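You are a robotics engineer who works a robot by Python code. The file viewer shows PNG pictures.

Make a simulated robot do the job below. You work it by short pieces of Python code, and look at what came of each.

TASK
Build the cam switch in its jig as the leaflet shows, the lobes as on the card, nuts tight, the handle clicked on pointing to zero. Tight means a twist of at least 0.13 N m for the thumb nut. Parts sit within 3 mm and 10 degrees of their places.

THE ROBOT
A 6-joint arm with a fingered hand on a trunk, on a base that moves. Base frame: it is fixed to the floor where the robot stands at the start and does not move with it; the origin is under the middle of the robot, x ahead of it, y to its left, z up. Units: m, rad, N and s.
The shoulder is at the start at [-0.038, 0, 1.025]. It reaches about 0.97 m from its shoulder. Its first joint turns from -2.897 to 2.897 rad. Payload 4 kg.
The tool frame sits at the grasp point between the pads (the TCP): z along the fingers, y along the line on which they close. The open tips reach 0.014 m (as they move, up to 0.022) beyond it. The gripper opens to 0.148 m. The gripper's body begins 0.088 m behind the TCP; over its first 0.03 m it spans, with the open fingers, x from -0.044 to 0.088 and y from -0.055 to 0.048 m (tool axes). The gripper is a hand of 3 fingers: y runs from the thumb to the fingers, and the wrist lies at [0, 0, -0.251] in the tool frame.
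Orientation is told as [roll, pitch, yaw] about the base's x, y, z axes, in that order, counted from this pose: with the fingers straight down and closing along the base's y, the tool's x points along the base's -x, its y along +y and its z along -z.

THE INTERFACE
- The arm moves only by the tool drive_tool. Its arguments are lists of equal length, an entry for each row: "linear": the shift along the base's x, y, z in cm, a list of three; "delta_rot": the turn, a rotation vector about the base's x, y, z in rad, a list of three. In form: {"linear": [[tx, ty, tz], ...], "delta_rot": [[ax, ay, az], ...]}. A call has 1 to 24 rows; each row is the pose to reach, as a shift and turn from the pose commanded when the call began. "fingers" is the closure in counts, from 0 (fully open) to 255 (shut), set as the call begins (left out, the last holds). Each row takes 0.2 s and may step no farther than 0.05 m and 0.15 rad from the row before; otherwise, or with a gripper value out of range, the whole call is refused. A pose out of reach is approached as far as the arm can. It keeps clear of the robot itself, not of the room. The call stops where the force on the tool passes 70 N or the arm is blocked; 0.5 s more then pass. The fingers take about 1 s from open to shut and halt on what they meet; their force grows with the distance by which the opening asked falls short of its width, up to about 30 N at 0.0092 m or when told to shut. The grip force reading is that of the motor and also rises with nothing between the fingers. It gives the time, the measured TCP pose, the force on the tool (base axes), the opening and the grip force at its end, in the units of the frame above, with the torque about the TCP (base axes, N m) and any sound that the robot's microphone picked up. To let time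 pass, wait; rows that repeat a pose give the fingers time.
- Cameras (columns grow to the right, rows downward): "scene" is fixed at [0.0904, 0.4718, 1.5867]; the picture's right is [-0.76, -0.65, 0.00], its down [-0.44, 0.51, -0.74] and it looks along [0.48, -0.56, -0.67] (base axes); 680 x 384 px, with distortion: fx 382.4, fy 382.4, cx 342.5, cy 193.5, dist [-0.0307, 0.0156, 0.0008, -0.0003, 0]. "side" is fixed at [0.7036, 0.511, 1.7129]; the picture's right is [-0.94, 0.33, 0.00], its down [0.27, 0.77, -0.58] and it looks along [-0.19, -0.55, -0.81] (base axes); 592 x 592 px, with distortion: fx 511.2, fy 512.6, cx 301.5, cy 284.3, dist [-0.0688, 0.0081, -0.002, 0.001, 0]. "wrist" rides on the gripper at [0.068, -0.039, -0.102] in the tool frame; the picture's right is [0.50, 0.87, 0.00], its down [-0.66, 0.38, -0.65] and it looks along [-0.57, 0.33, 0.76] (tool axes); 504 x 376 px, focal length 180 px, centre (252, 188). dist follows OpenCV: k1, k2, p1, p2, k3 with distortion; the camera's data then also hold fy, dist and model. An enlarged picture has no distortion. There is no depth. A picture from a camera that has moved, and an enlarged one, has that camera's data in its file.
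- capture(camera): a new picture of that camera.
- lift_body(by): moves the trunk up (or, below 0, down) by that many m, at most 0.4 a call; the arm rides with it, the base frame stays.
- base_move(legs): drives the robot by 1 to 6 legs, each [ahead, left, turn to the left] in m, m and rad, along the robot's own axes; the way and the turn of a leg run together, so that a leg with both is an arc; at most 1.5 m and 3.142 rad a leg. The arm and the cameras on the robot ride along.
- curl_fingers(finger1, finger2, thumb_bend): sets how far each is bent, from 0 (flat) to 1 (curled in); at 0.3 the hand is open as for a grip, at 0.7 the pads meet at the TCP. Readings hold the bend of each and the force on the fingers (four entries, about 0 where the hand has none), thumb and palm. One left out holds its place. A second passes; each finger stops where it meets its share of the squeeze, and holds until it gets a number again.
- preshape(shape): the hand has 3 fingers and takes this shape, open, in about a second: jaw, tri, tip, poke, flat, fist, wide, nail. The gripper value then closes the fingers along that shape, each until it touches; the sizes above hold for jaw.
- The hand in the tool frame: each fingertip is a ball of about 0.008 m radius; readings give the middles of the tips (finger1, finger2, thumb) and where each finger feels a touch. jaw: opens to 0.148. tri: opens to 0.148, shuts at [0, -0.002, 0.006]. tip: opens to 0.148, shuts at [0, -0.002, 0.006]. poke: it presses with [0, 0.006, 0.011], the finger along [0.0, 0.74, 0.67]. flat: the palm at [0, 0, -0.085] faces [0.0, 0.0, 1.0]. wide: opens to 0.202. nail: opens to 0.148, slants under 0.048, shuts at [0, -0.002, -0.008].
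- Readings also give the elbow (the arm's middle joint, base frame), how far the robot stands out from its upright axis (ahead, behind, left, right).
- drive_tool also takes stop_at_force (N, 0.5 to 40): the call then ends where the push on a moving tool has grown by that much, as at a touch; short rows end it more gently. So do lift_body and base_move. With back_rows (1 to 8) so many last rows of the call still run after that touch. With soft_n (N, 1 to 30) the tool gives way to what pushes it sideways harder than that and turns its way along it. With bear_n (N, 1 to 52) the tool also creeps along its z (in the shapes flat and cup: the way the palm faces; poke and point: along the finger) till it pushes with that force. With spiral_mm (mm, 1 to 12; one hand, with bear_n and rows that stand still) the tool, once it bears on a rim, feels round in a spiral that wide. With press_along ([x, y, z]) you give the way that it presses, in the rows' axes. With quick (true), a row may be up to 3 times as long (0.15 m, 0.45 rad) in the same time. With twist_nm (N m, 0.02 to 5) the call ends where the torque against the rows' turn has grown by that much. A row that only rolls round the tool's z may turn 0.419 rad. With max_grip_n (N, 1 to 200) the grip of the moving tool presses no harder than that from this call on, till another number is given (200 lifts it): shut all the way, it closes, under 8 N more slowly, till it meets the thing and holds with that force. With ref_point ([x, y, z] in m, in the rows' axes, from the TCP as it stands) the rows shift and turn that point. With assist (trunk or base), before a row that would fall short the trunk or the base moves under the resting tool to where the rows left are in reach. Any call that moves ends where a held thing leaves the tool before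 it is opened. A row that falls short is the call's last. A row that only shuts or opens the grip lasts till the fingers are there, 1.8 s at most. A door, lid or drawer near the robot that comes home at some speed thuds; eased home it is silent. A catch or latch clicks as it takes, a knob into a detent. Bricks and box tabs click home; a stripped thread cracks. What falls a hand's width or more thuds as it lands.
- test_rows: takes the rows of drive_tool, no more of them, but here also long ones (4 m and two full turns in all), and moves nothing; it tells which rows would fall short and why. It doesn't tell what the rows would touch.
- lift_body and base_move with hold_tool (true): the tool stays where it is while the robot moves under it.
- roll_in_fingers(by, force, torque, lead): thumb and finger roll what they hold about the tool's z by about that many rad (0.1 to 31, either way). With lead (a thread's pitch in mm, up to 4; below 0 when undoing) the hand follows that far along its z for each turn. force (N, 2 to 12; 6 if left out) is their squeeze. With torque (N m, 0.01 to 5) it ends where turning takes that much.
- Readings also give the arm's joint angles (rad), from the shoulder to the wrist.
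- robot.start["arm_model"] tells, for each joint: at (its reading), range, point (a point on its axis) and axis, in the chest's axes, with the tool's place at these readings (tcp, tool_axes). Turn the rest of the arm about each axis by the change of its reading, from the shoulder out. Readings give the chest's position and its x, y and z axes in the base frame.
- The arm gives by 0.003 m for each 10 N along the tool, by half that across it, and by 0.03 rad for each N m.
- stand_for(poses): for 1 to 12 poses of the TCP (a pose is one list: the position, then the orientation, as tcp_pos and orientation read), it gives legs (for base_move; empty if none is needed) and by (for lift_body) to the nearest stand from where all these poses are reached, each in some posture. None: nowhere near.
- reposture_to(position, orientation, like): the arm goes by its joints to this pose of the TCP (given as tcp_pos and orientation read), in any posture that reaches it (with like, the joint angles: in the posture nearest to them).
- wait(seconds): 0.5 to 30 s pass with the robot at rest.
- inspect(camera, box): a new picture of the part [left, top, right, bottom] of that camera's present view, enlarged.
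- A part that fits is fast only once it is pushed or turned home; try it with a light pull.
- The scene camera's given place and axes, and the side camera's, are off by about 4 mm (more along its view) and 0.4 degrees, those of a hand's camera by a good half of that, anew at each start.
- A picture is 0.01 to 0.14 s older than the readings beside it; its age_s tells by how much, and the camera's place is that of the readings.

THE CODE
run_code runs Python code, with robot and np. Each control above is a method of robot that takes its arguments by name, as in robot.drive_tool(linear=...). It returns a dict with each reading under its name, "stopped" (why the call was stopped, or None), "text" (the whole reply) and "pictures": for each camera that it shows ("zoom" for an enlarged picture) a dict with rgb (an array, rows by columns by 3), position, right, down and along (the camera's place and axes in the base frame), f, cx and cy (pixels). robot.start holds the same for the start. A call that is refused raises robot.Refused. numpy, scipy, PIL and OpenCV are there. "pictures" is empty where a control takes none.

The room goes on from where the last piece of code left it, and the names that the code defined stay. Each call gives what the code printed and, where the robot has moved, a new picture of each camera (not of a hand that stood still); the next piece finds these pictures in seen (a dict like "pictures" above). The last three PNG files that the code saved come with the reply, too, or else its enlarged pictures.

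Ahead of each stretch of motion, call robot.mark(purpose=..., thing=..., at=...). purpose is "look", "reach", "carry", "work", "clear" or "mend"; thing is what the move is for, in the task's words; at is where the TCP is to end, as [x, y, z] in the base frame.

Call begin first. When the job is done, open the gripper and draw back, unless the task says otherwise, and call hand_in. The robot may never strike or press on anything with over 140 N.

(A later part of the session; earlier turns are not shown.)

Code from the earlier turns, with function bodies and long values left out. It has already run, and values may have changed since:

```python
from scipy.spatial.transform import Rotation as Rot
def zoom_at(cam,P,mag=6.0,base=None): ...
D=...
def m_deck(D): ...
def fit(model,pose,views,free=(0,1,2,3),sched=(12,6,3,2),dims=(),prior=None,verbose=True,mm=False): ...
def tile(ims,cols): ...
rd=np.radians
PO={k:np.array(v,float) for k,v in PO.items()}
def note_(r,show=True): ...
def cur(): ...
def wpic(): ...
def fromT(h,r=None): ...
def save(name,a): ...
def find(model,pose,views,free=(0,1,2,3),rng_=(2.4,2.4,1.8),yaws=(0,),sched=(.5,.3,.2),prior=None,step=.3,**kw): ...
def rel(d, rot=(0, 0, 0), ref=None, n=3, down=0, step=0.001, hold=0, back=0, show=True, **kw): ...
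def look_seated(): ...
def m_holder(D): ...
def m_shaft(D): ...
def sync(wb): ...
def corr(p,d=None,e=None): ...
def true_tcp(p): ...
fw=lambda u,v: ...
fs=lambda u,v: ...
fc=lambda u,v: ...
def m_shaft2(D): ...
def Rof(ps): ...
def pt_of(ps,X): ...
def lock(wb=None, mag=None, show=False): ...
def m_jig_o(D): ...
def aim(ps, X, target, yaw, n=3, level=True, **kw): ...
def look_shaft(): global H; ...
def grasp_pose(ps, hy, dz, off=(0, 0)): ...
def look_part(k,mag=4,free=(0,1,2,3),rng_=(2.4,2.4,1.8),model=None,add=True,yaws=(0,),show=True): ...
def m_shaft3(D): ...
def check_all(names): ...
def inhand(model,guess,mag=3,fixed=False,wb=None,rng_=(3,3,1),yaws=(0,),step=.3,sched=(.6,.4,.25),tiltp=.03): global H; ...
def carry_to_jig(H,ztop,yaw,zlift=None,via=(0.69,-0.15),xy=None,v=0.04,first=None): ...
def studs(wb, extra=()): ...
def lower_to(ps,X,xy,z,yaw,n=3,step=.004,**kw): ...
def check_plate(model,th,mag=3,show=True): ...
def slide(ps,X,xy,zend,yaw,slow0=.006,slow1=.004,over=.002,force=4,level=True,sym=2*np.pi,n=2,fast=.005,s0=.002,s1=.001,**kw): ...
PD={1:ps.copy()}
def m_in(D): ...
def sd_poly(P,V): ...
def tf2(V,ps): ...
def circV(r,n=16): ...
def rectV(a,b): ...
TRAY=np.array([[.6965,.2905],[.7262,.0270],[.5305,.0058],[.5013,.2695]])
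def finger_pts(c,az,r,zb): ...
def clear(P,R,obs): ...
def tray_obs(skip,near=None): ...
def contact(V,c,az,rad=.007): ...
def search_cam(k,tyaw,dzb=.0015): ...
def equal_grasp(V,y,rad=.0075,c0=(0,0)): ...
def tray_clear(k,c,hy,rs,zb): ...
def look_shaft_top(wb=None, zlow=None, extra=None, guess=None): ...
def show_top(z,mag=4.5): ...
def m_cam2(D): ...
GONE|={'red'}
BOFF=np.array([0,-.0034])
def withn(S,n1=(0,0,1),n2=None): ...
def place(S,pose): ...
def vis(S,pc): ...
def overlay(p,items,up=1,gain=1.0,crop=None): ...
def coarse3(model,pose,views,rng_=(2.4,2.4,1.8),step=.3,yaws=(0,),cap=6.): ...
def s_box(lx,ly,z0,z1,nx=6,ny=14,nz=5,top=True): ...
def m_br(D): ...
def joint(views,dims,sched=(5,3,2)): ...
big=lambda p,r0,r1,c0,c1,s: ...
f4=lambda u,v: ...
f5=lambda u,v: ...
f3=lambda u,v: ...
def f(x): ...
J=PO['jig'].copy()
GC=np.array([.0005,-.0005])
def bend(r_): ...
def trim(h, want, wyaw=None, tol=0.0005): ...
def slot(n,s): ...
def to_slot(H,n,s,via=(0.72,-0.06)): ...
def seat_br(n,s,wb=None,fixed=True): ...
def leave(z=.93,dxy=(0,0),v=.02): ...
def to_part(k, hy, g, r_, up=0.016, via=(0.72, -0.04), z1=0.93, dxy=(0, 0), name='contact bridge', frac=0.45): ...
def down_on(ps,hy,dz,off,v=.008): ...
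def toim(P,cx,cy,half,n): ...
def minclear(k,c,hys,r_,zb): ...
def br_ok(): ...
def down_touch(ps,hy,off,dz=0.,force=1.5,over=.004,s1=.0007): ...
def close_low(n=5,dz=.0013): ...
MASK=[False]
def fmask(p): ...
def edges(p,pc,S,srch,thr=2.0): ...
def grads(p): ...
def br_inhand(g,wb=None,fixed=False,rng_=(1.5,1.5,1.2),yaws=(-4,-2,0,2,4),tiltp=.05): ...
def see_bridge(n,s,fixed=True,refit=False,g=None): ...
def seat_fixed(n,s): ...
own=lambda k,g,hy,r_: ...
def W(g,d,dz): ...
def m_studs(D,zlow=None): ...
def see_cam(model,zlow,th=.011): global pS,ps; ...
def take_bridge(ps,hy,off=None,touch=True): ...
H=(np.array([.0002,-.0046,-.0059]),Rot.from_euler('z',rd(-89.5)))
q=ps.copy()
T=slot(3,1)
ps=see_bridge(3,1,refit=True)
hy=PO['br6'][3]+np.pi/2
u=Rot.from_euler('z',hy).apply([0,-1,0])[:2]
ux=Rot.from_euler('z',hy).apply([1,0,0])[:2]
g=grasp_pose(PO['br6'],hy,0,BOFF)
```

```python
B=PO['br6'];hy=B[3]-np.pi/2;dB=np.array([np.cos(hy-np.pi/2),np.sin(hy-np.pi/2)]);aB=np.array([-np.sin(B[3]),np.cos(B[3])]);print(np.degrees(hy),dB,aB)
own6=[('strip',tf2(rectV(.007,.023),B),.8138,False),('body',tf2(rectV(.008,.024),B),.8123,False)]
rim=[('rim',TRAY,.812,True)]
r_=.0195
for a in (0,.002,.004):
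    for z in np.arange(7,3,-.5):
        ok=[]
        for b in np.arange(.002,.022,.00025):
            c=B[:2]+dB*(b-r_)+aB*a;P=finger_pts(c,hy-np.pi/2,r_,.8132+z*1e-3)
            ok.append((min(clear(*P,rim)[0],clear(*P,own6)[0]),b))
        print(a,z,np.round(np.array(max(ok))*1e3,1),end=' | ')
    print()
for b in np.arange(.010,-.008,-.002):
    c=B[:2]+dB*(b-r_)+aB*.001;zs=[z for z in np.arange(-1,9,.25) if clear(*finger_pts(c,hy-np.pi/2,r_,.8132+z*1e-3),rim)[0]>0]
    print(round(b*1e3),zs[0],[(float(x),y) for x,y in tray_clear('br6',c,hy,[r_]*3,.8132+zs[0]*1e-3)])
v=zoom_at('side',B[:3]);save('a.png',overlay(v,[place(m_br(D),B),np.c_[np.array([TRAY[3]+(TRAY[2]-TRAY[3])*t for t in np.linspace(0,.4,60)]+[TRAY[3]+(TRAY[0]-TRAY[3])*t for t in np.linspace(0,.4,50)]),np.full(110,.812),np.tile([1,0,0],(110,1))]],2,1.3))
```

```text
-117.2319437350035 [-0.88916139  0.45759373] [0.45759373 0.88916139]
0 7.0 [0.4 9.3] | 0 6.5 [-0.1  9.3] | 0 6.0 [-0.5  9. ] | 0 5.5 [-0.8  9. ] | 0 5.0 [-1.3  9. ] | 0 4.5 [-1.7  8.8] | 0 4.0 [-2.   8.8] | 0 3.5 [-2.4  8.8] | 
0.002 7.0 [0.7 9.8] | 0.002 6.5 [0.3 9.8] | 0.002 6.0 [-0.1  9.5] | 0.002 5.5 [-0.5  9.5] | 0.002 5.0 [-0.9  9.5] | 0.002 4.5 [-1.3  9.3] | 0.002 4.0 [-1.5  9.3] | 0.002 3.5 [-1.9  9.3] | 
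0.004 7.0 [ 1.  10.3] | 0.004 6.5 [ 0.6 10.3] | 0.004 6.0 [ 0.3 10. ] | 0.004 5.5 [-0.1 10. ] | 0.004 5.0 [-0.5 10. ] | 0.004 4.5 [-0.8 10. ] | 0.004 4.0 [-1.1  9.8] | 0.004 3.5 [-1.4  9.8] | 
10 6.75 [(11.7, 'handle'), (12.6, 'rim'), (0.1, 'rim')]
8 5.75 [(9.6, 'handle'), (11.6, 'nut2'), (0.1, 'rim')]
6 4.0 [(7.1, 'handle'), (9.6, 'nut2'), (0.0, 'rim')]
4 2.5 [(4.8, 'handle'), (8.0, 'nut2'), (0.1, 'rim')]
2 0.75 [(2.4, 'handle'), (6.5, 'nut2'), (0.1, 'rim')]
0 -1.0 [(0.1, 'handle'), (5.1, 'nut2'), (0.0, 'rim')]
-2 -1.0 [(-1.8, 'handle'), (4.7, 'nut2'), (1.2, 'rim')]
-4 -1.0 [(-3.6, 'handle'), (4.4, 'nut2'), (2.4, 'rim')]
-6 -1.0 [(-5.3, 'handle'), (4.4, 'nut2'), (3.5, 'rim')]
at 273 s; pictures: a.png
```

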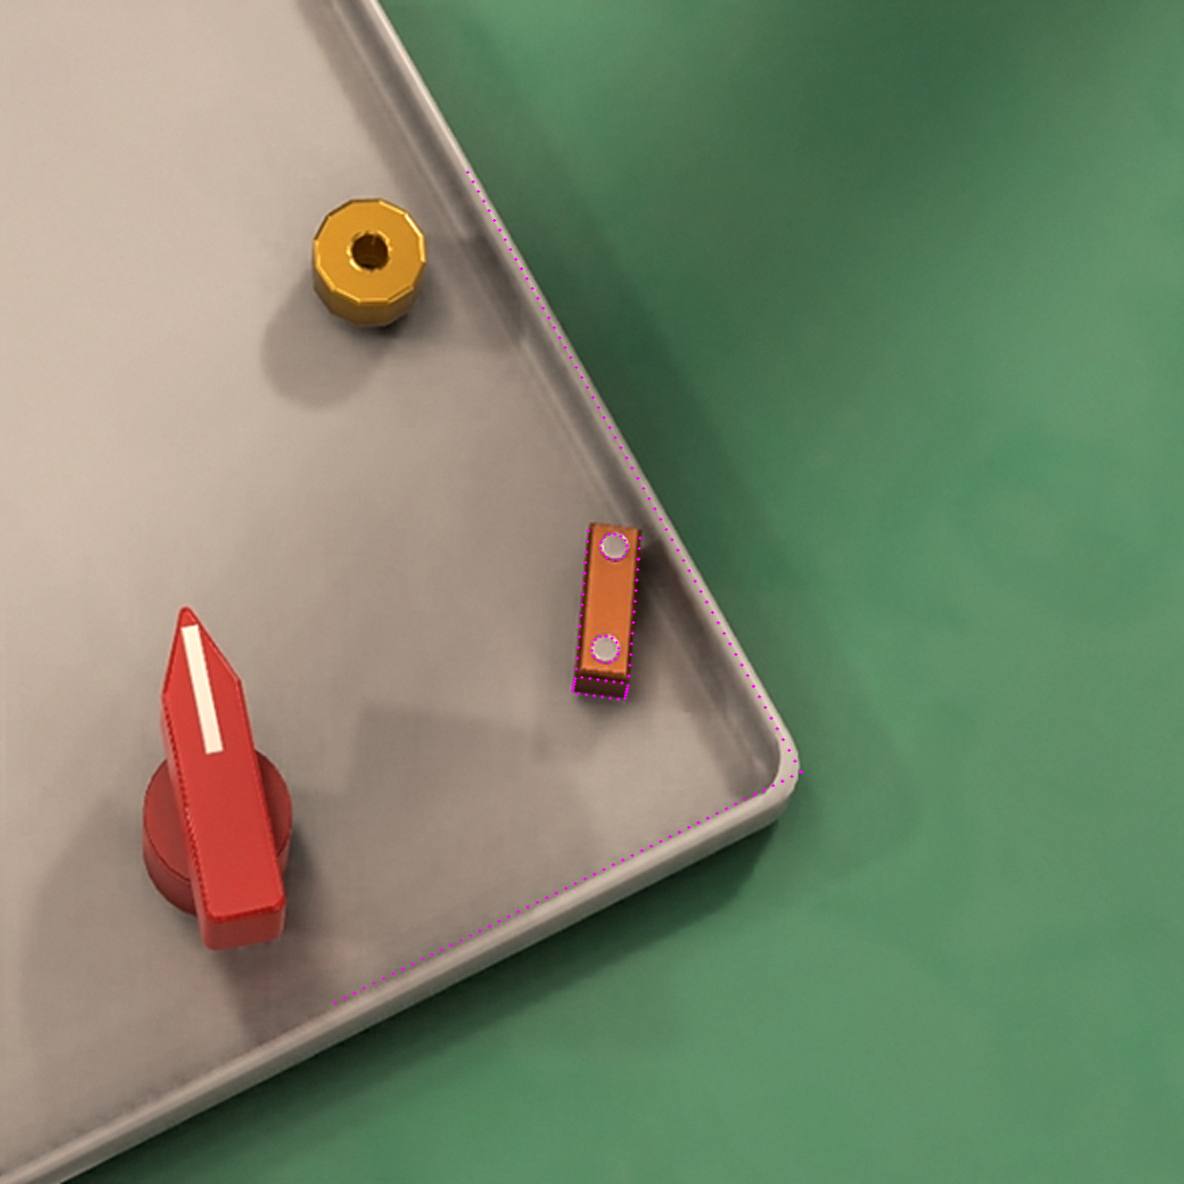

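```python
off6=np.array([.001,-.0175+.0098])+GC
hy=B[3]-np.pi/2;g=grasp_pose(B,hy,-.0064,off6);print(g)
to_part('br6',hy,g,.0175,up=.012,via=(0.70,-0.02),dxy=(.0005,0),frac=.4)
save('b.png',tile(seat_fixed(3,1),2))
ps,v=look_part('br6',3.5,yaws=(-3,0,3))
sh=ps[:3]-B[:3]
rimpts=np.c_[np.array([TRAY[3]+(TRAY[2]-TRAY[3])*t for t in np.linspace(0,.3,60)]+[TRAY[3]+(TRAY[0]-TRAY[3])*t for t in np.linspace(0,.3,50)])+sh[:2],np.full(110,.812+sh[2]),np.tile([1,0,0],(110,1))]
save('a.png',overlay(v,[place(m_br(D),ps),rimpts],2.2,1.4))
```

```text
[ 0.52670943  0.23374879  0.8262     -2.04608341]
clock: 274.0
tcp_pos: [0.8634, -0.1183, 0.8871]
orientation: [-0.018, 0.016, 1.553]
contact_force: [0.1, 0.6, 0.8]
moment: [0.02, 0.0, 0.01]
grip_width: 0.0096
grip_force: 4.9
shape: jaw
bend: [0.71, 0.71, 0.67]
finger forces: [0.0, 0.0, 0.1, 0.0, 1.9, 0.0]
fingertips: [[0.0047, 0.0032, 0.0029], [-0.0065, 0.0033, 0.0031], [0.0004, -0.0098, 0.0041]]
touch: [-, -, [-0.0019, -0.0061, 0.0074]]
joint angles: [-0.215, 0.951, 0.0, 0.977, -0.054, 1.068, -2.883]
elbow: [0.5458, -0.1869, 1.2684]
joints allow a turn about the tool's z of: [5.76, 0.0]
trunk travel left (down, up): [-0.274, 0.042]
robot x, y, heading: [0.2258, -0.2566, 0.003]
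stands out: [0.694, 0.278, 0.36, 0.26]
chest position: [0.1722, -0.2572, 1.1284]
chest axes: [[0.9911, 0.0034, -0.1329], [-0.0034, 1.0, 0.0], [0.1329, 0.0005, 0.9911]]
stopped in row 1: the held thing left the tool; the commanded pose is now the measured one
bridge - seat mm [ 0.25 -1.61  1.42]
pose [0.5178 0.2386 0.8146] yaw [-27.55] n 104 inl 0.8 med 0.56 {}
br6 seen - stored mm [-0.97  2.46  0.82] tcp(pic) [ 0.8627 -0.1178  0.8889]
at 274 s; pictures: scene, wrist, side, b.png, a.png
```

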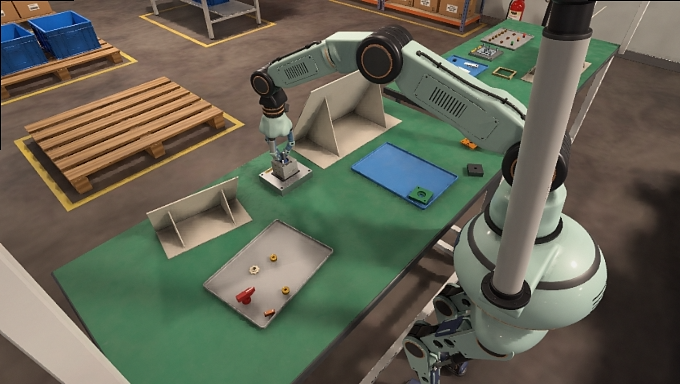

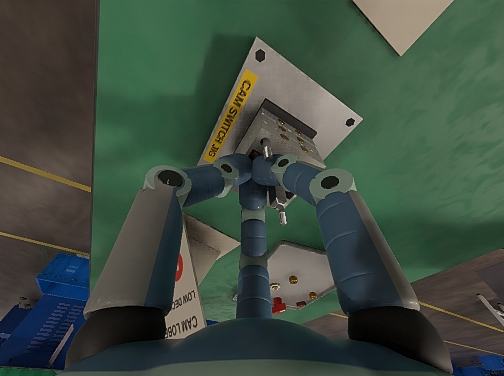

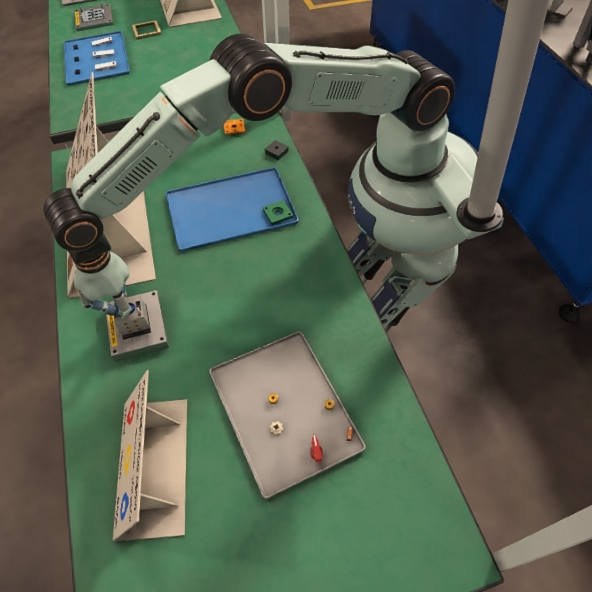

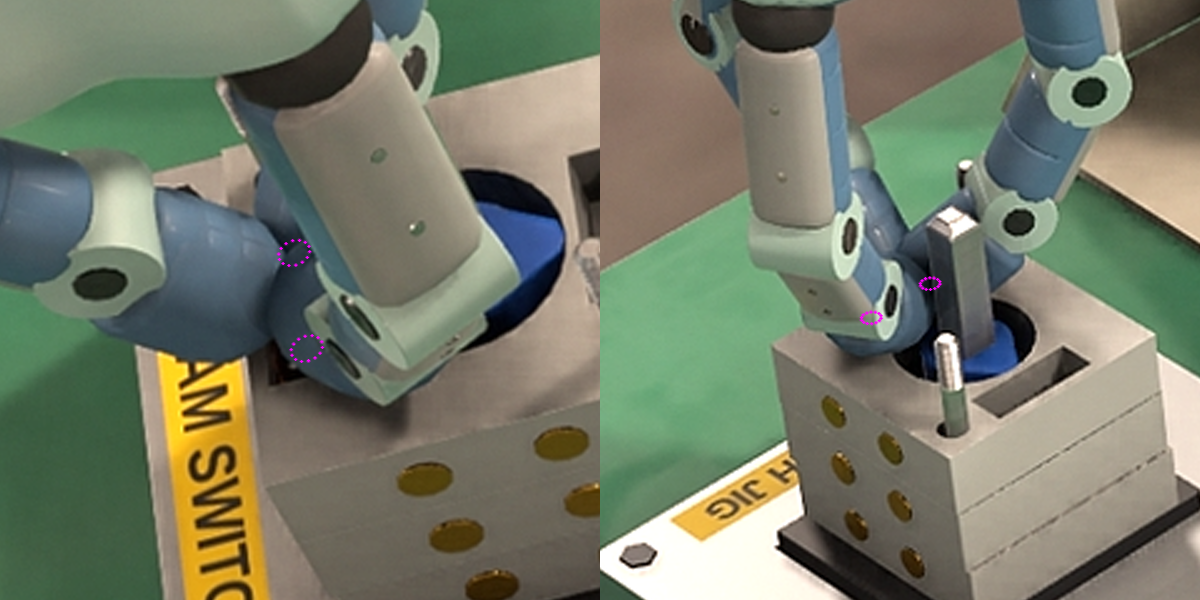

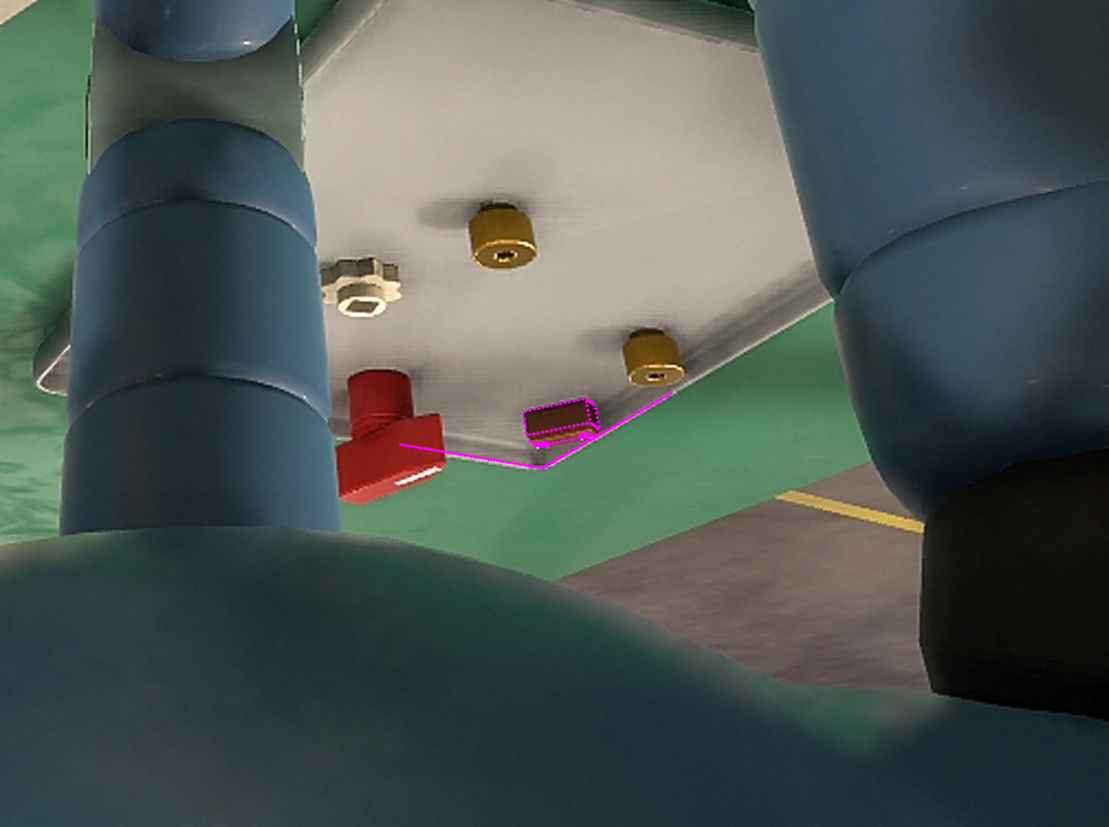

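```python
r=to_part('br6',hy,g,.0175,up=.012,via=(0.70,-0.02),dxy=(.0005,0),frac=.4)
if not r['stopped']:
    vs=[zoom_at('side',PD[3][:3]),zoom_at('scene',PD[3][:3])];d_=fit(m_deck,PD[3],vs,free=(0,1,3),sched=(.8,.5,.3),mm=True);print((d_-J)*1e3,(PD[3]-J)*1e3);PD[3]=d_
    save('b.png',tile(seat_fixed(3,1),2))
    ps,v=look_part('br6',3.5,yaws=(-3,0,3))
    sh=ps[:3]-B[:3]
    rimpts=np.c_[np.array([TRAY[3]+(TRAY[2]-TRAY[3])*t for t in np.linspace(0,.3,60)]+[TRAY[3]+(TRAY[0]-TRAY[3])*t for t in np.linspace(0,.3,50)])+sh[:2],np.full(110,.812+sh[2]),np.tile([1,0,0],(110,1))]
    save('a.png',overlay(v,[place(m_br(D),ps),rimpts],2.2,1.4))
```

```text
t 281.2 tcp [0.5256, 0.2345, 0.8378] rpy [   0.     -0.29 -117.06] F [0.1, 0.7, -0.4] M [-0.01, 0.01, -0.01] w 0.0181 gf 0.1 ff [0.1, 0.1, 0.0, 0.1, 0.0, 0.0] 
  tips [[0.0147, 0.0084, 0.0064], [-0.0148, 0.0088, 0.0059], [0.0003, -0.0171, 0.006]] q [-0.983, 0.867, 0.0, 1.445, -0.162, 0.764, 1.574] STOP: None
  >> joints allow a turn about the tool's z of: [1.396, -4.538]
pose [ 0.8475 -0.1189  0.8748] yaw [-1.52] n 201 inl 0.89 med 0.35 {}
[ 1.19288157  0.20526299 49.1068568   0.62176262] [ 0.49084473 -0.11046854 49.1068568   2.09292357]
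bridge - seat mm [ 0.28 -0.5  -0.95]
pose [0.5178 0.2358 0.8151] yaw [-25.8] n 56 inl 0.91 med 0.43 {}
br6 seen - stored mm [-0.96 -0.37  1.35] tcp(pic) [0.5274 0.234  0.8385]
at 281 s; pictures: scene, wrist, side, b.png, a.png
```

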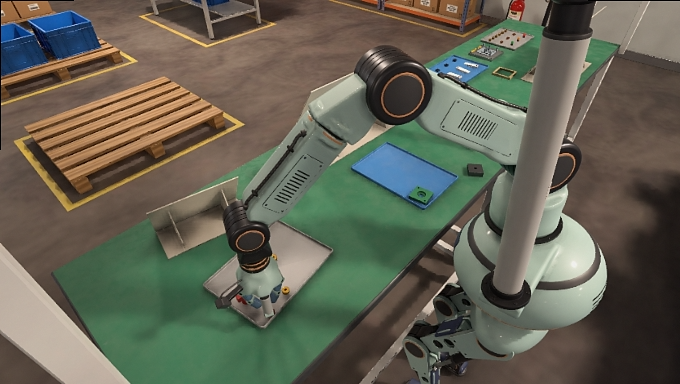

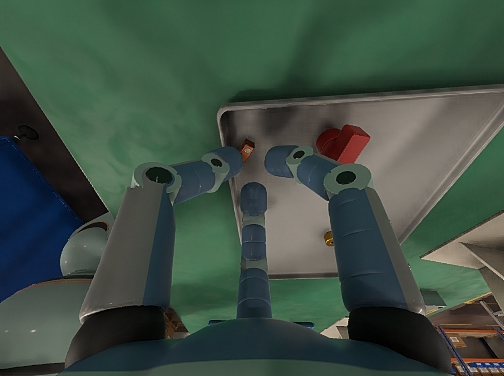

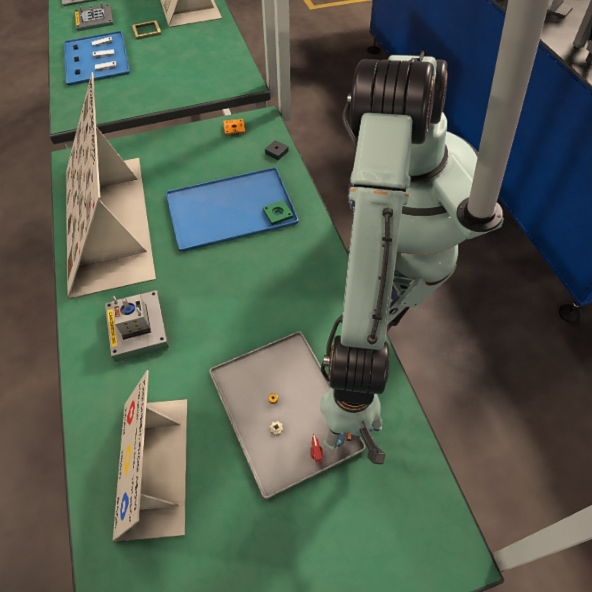

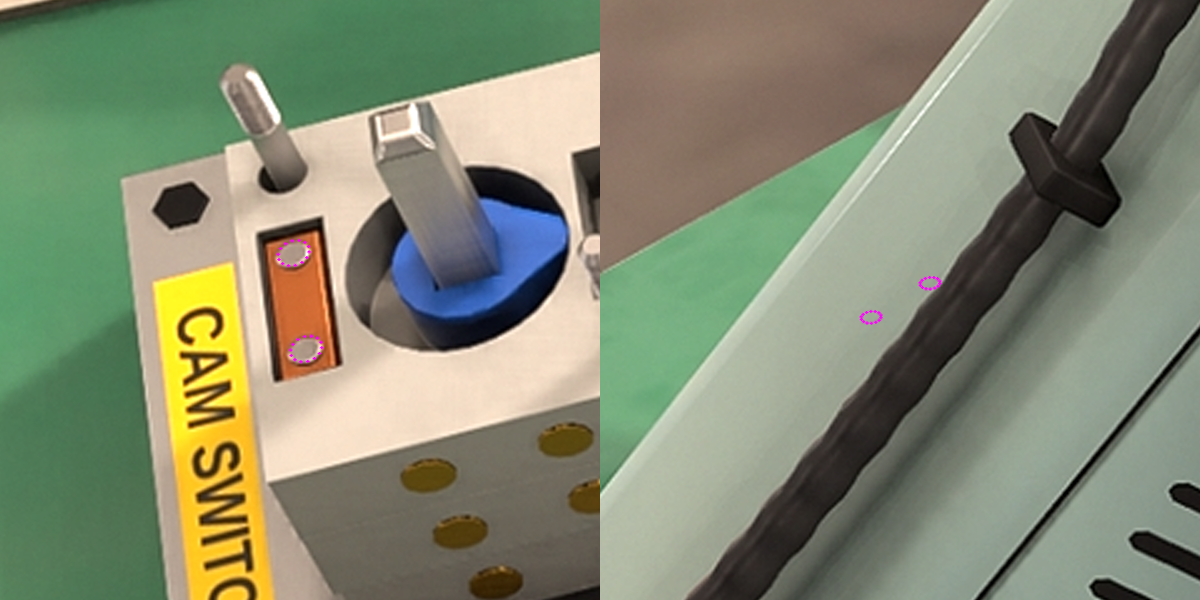

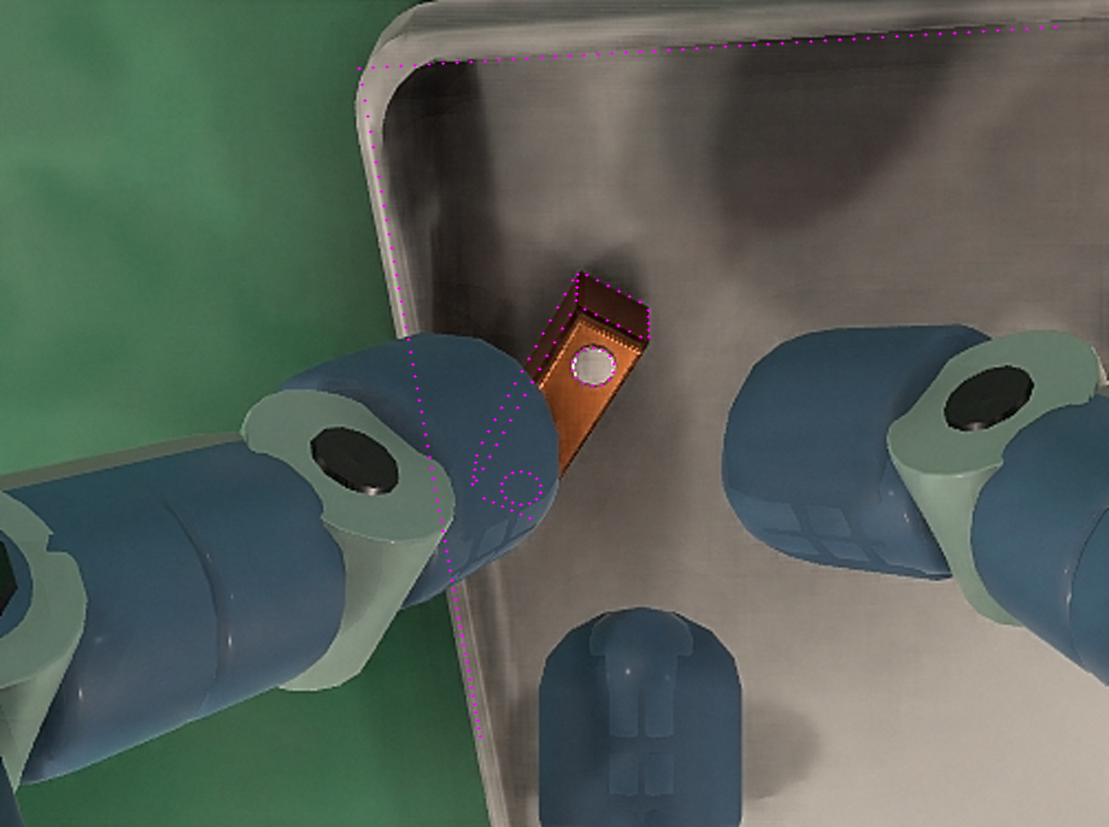

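```python
wb=wpic();v=zoom_at('wrist',B[:3],6,wb);MASK[0]=True
ps=find(m_br,np.r_[B[:2],.8141,B[3]],[v],free=(0,1),rng_=(2.4,2.4,.01));MASK[0]=False;sync(wb);print((ps-B)*1e3)
g=grasp_pose(ps,hy,-.0060,np.array([.0015,-.0171+.0100])+GC)
p,o=cur();d=g[:3]-p;print(d)
zs=[.004,.008,-d[2]-.0015]+list(-d[2]-.0015+.0006*np.arange(1,7));print(zs)
r=note_(robot.drive_tool(linear=[[d[0]*100*min(1,(i+1)/2),d[1]*100*min(1,(i+1)/2),-z*100] for i,z in enumerate(zs)],delta_rot=[[0,0,0]]*len(zs),stop_at_force=1.3))
wb=wpic();sync(wb)
p2,vs=br_inhand(ps,wb,rng_=(2.1,2.1,1.2))
save('a.png',overlay(zoom_at('wrist',ps[:3],4,wb),[place(m_br(D),p2)],2,1.4))
```

```text
pose [0.5176 0.2353 0.8141] yaw [-27.23] n 48 inl 0.83 med 0.72 {}
[-1.08883672 -0.86223492  0.3         0.        ]
[-0.00205164 -0.00036633 -0.01242244]
[0.004, 0.008, np.float64(0.010922441812700136), np.float64(0.011522441812700136), np.float64(0.012122441812700136), np.float64(0.012722441812700136), np.float64(0.013322441812700135), np.float64(0.013922441812700135), np.float64(0.014522441812700137)]
t 282.9 tcp [0.5232, 0.2342, 0.8285] rpy [   0.     -0.23 -117.06] F [0.7, -0.2, 0.3] M [-0.01, 0.03, 0.01] w 0.0184 gf 0.0 ff [0.1, 0.0, 0.0, 0.0, 0.4, 0.1] 
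  tips [[0.0147, 0.0084, 0.0064], [-0.0148, 0.0088, 0.0059], [0.0003, -0.0171, 0.006]] q [-0.984, 0.883, 0.0, 1.452, -0.166, 0.742, 1.578] STOP: stopped in row 6: the force on the tool changed by as much as was asked; the commanded pose now lies on the row's line, as far along as the tool got
  >> touch: [-, -, [-0.0042, -0.0195, 0.0145]] | joints allow a turn about the tool's z of: [1.396, -4.538] | stopped in row 6: the force on the tool changed by as much as was asked; the commanded pose now lies on the row's line, as far along as the tool got
pose [0.5168 0.2353 0.814 ] yaw [-26.96  -0.14  -0.68] n 66 inl 0.92 med 0.69 {}
in hand mm [  1.81  -7.31 -13.66] [ 0.32 -0.64 90.19]
at 283 s; pictures: scene, wrist, side, a.png
```

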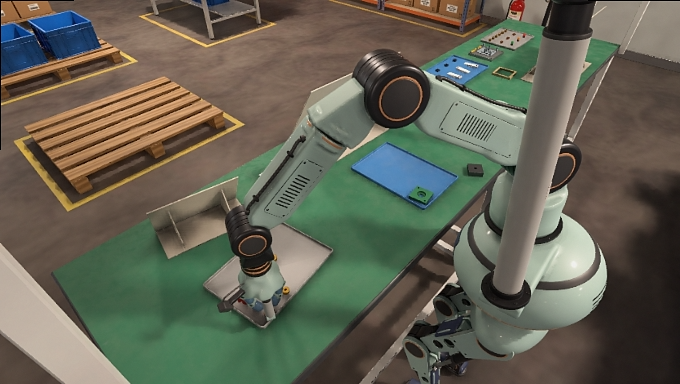

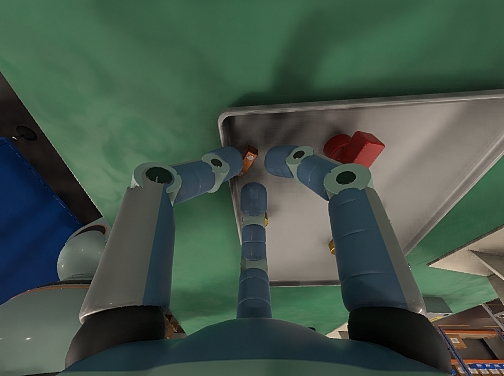

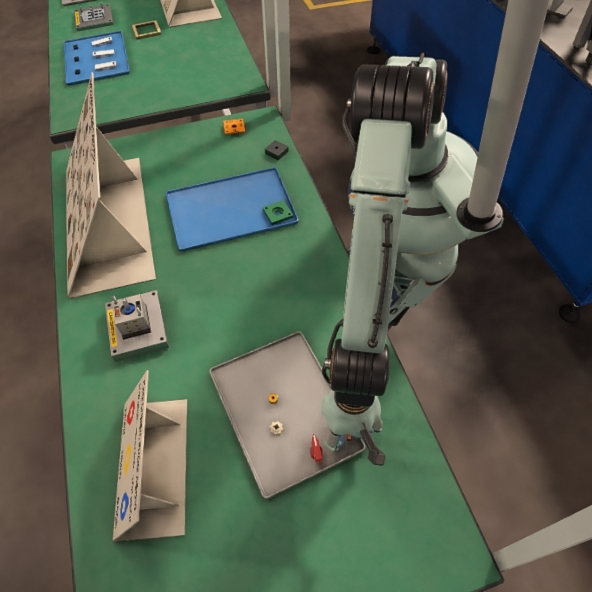

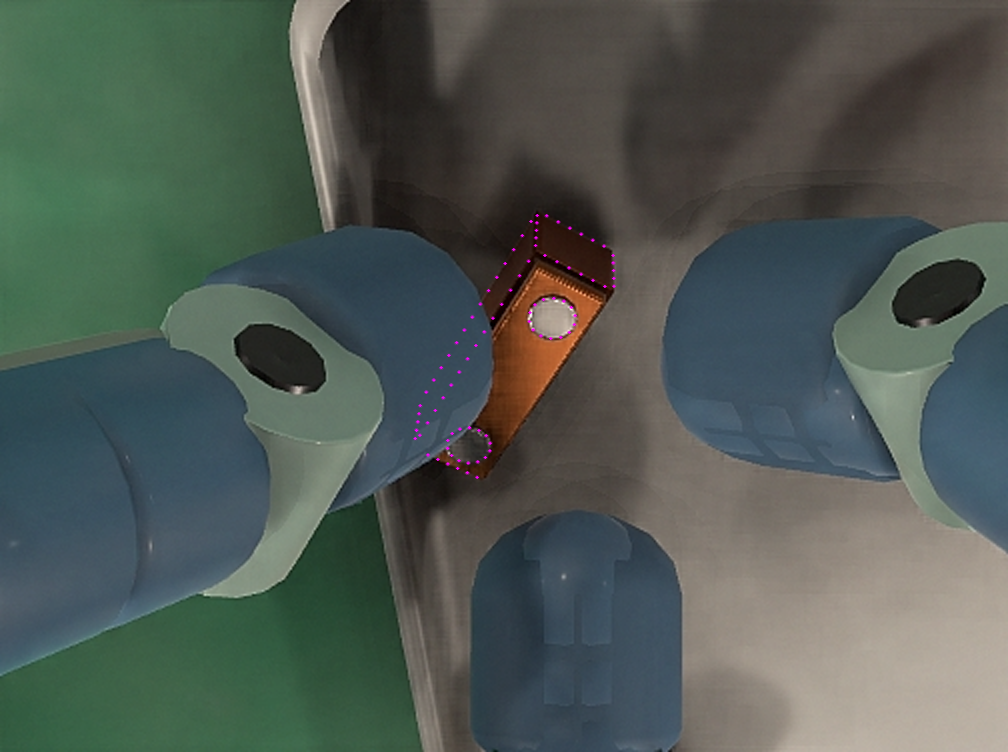

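```python
u=Rot.from_euler('z',hy).apply([0,1,0]);p,o=cur()
robot.mark(purpose='work',thing='slide the last contact bridge off the tray rim',at=[float(x) for x in p+u*.0125-[0,0,.0075]])
path=[(2,.1),(4,.9),(6,2.2),(8,3.7),(10,5.3),(12.5,7.2)]
r=note_(robot.drive_tool(linear=[(u*a*.1-[0,0,z*.1]).tolist() for a,z in path],delta_rot=[[0,0,0]]*len(path),stop_at_force=3))
wb=wpic();sync(wb)
p2,vs=br_inhand(fromT((np.array([.0015,-.0055,-.007]),Rot.from_euler('z',np.pi/2))),wb,rng_=(3,3,1.8),yaws=np.arange(-16,17,4))
save('a.png',overlay(zoom_at('wrist',p2[:3],4,wb),[place(m_br(D),p2)],2,1.4))
```

```text
t 284.6 tcp [0.5347, 0.2286, 0.8195] rpy [   0.     -0.23 -117.06] F [0.3, -0.4, -0.2] M [0.01, 0.01, -0.01] w 0.0184 gf 0.0 ff [0.0, 0.1, 0.0, 0.0, 0.0, 0.0] 
  tips [[0.0147, 0.0084, 0.0064], [-0.0148, 0.0088, 0.0059], [0.0003, -0.0171, 0.006]] q [-0.962, 0.897, 0.0, 1.443, -0.164, 0.735, 1.555] STOP: None
  >> joints allow a turn about the tool's z of: [1.396, -4.538]
pose [0.5287 0.2275 0.8137] yaw [-28.12  -0.92  -0.29] n 73 inl 0.82 med 0.58 {}
in hand mm [ 2.29 -6.01 -7.19] [-0.48 -0.71 89.02]
at 285 s; pictures: scene, wrist, side, a.png
```

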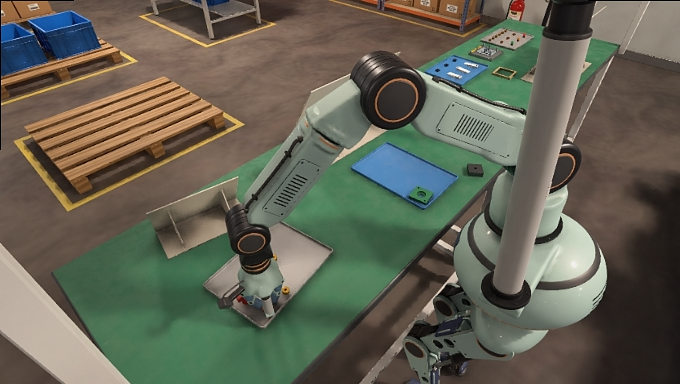

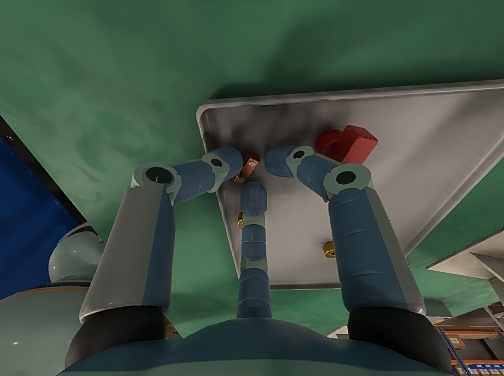

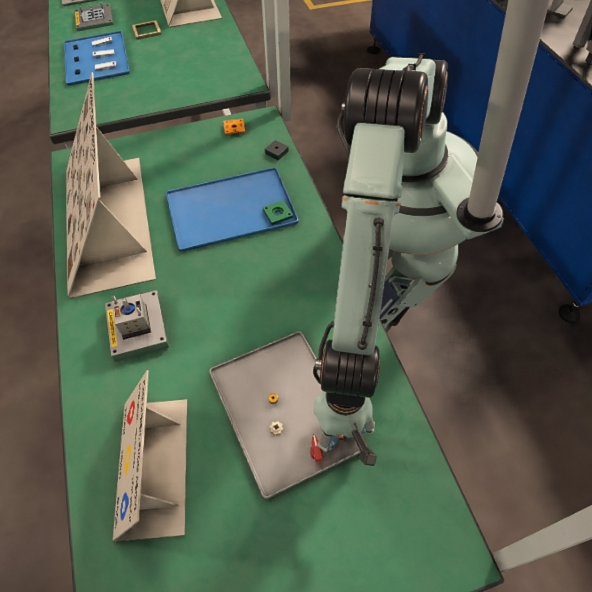

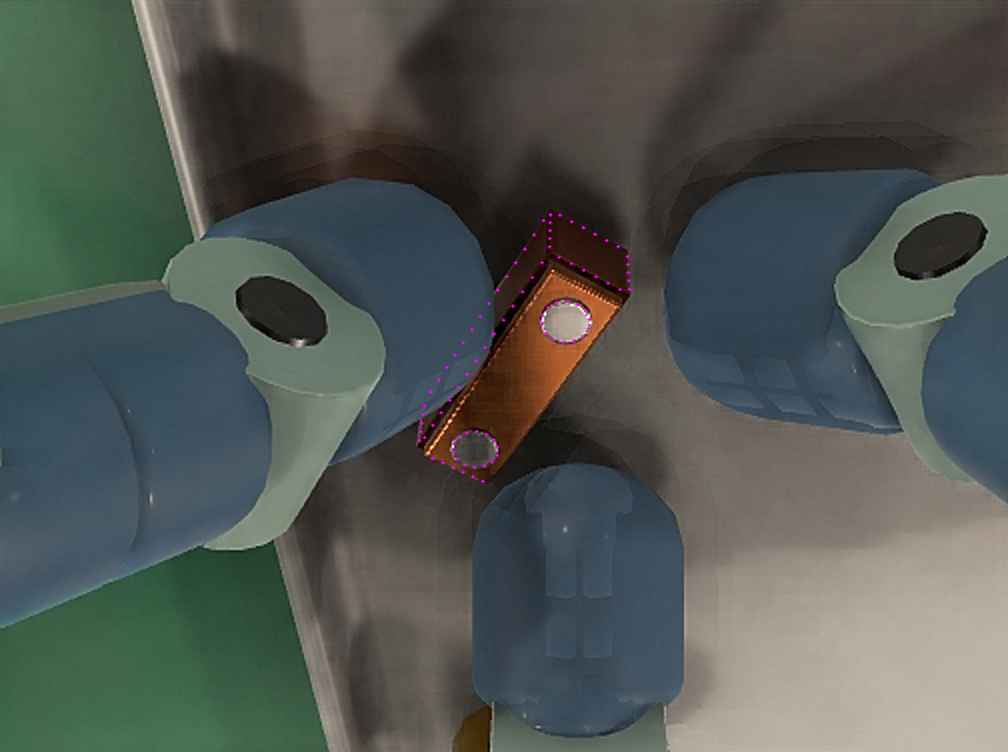

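```python
robot.mark(purpose='reach',thing='contact bridge',at=[0.535,0.228,0.818])
path=[(.5,.7),(1,1.4),(1.2,2.0),(1.2,2.6),(1.2,3.2),(1.2,3.8)]
r=note_(robot.drive_tool(linear=[(u*a*.1-[0,0,z*.1]).tolist() for a,z in path],delta_rot=[[0,0,0]]*len(path),stop_at_force=1.5))
wb=wpic();sync(wb)
p2,vs=br_inhand(fromT((np.array([.0018,-.0055,-.0055]),Rot.from_euler('z',np.pi/2))),wb,rng_=(2.1,2.1,1.5),yaws=np.arange(-8,9,2))
save('a.png',overlay(zoom_at('wrist',p2[:3],4,wb),[place(m_br(D),p2)],2,1.4))
```

```text
t 285.9 tcp [0.5357, 0.2281, 0.8192] rpy [   0.     -0.23 -117.06] F [-0.6, -0.3, 0.7] M [-0.02, -0.02, -0.03] w 0.0185 gf 0.1 ff [0.2, 0.1, 0.0, 0.0, 0.1, 0.0] 
  tips [[0.0151, 0.008, 0.0059], [-0.0148, 0.0088, 0.0059], [0.0003, -0.0171, 0.006]] q [-0.96, 0.899, 0.0, 1.44, -0.164, 0.735, 1.553] STOP: stopped in row 4: the force on the tool changed by as much as was asked; the commanded pose now lies on the row's line, as far along as the tool got
  >> touch: [[0.0149, 0.0073, 0.0144], -, -] | joints allow a turn about the tool's z of: [1.396, -4.538] | stopped in row 4: the force on the tool changed by as much as was asked; the commanded pose now lies on the row's line, as far along as the tool got
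pose [0.5304 0.2278 0.8135] yaw [-28.23  -0.24   0.5 ] n 73 inl 0.79 med 0.74 {}
in hand mm [ 2.77 -5.73 -6.76] [-0.4   0.34 88.87]
at 286 s; pictures: scene, wrist, side, a.png
```

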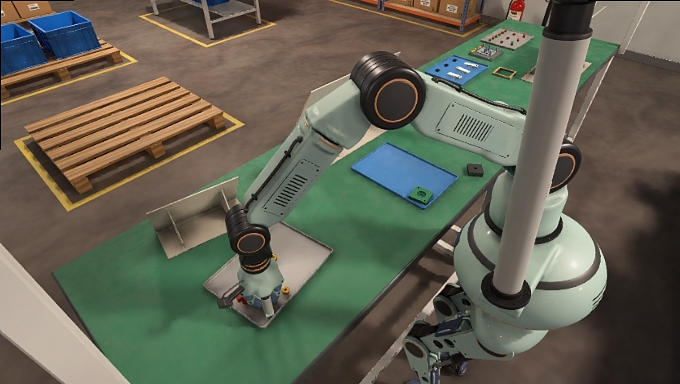

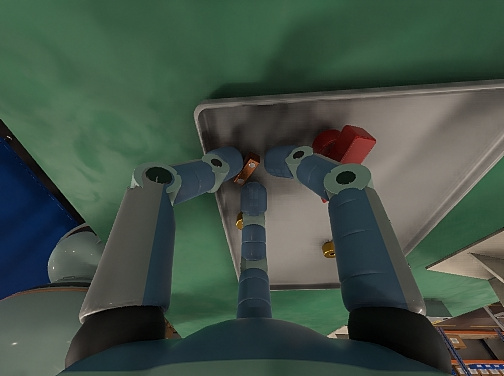

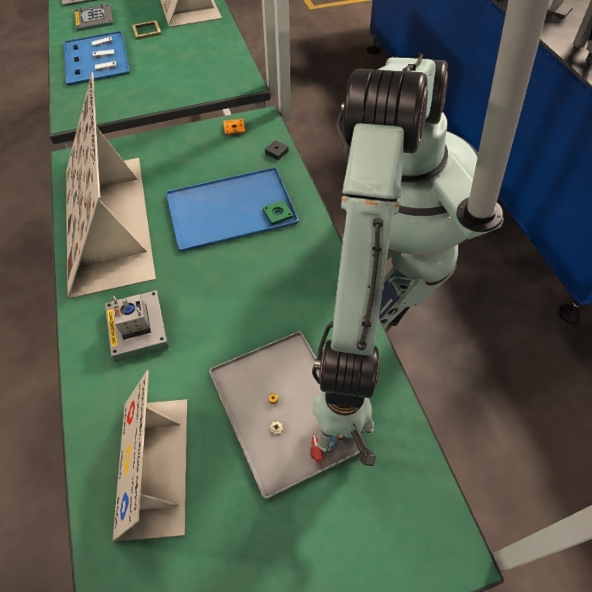

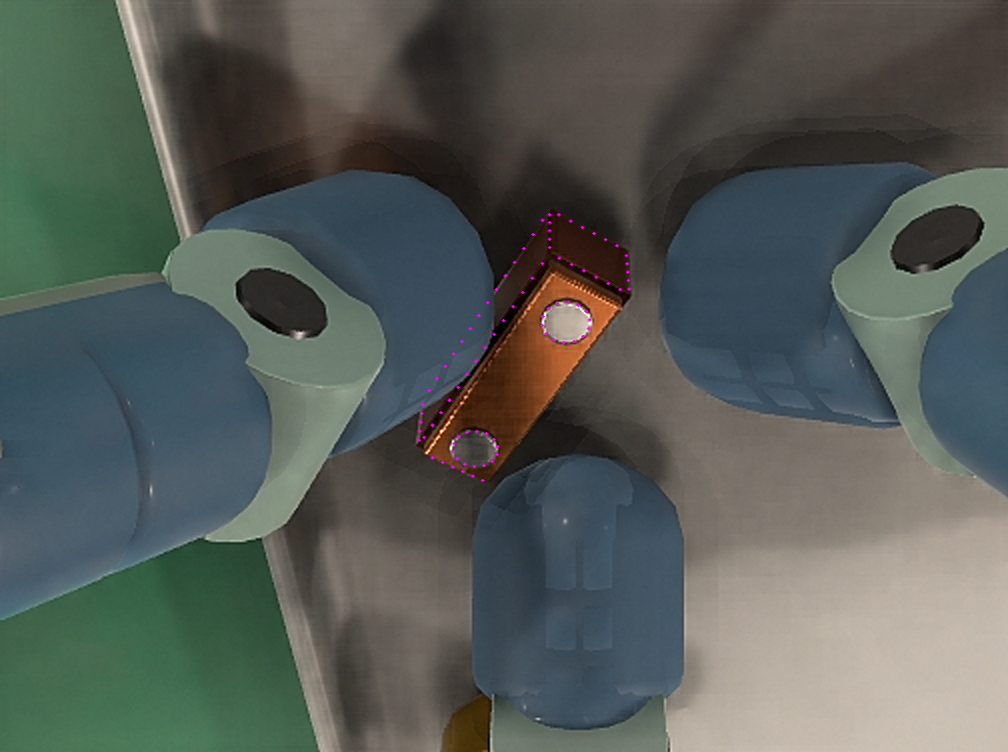

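```python
close_low();wb=wpic();sync(wb)
p2,vs=br_inhand(fromT((np.array([.0018,-.0048,-.0055]),H[1])),wb,rng_=(1.8,1.8,1.2));save('b.png',overlay(vs[0],[place(m_br(D),p2)],1.6,1.3))
```

```text
t 287.5 tcp [0.536, 0.2278, 0.8191] rpy [-1.1000e-01 -1.7000e-01 -1.1711e+02] F [0.1, 0.8, 4.1] M [0.05, 0.02, -0.01] w 0.0104 gf 5.4 ff [3.1, 3.1, 0.0, 0.0, 8.0, 0.0] 
  tips [[0.0069, 0.0053, 0.0041], [-0.0075, 0.0063, 0.0042], [0.0001, -0.0139, 0.0062]] q [-0.958, 0.899, 0.0, 1.44, -0.161, 0.733, 1.552] STOP: None
  >> mean force: [-0.62, 0.59, 3.64] | touch: [[0.0058, 0.0007, 0.0049], [-0.0064, 0.0009, 0.0058], [0.0001, -0.0097, 0.0087]] | joints allow a turn about the tool's z of: [1.396, -4.538]
pose [0.5316 0.2268 0.8141] yaw [-28.88   0.09   0.29] n 46 inl 0.83 med 0.71 {}
in hand mm [ 2.98 -4.71 -6.07] [-8.000e-02  2.100e-01  8.823e+01]
at 288 s; pictures: scene, wrist, side, b.png
```

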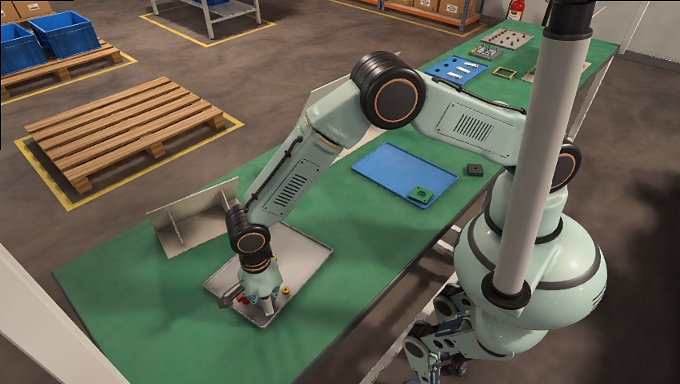

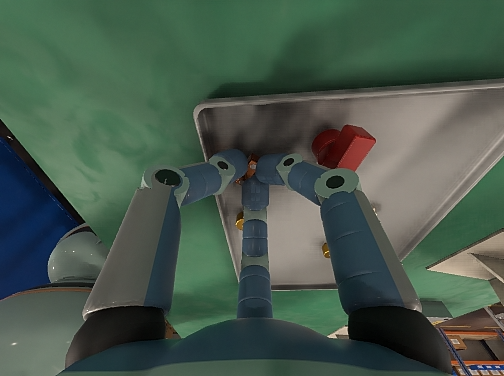

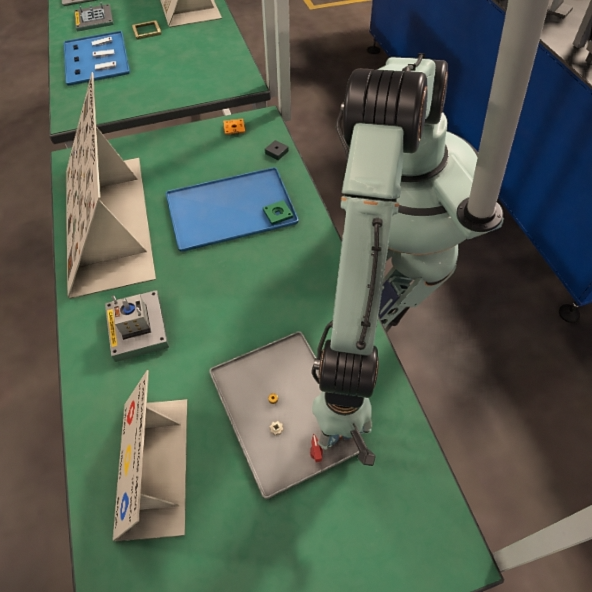

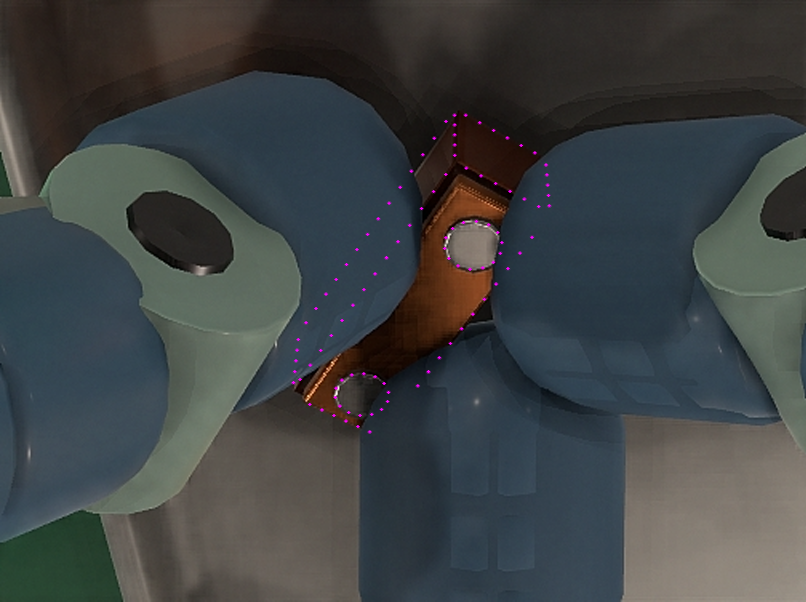

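```python
GONE.add('br6')
H=(np.array([.0027,-.0046,-.0062]),Rot.from_euler('z',rd(88.5)))
r=to_slot(H,3,-1,via=(0.70,-0.03))
if not r['stopped']: ps=see_bridge(3,-1)
```

```text
t 291.1 tcp [0.8301, -0.1148, 0.9241] rpy [ -0.17   0.   -90.47] F [0.4, -0.5, 0.0] M [0.02, 0.02, -0.01] w 0.0097 gf 4.6 ff [2.8, 3.1, 0.0, 0.0, 4.3, 0.1] 
  tips [[0.0069, 0.0053, 0.0041], [-0.0075, 0.0063, 0.0042], [0.0005, -0.013, 0.006]] q [-0.222, 0.812, 0.0, 1.154, -0.033, 1.049, 0.248] STOP: None
  >> touch: [[0.0047, 0.0014, 0.0061], [-0.0051, 0.0018, 0.006], [0.0005, -0.0077, 0.007]] | joints allow a turn about the tool's z of: [2.618, -3.142]
lock [-0.31 -0.34  0.24 -0.15  0.14  1.52] n 103 / 144
pose [ 0.8262 -0.1178  0.9178] yaw [-1.33 -0.87 -5.06] n 98 inl 0.84 med 0.83 {}
in hand mm [ 2.06 -4.8  -6.16] [-0.84 -5.24 89.21]
bottom - slot mm [ 0.5   0.44 34.21] yaw 0.19 tilt [-0.9 -5.1]
at 291 s; pictures: scene, wrist, side, a.png
```

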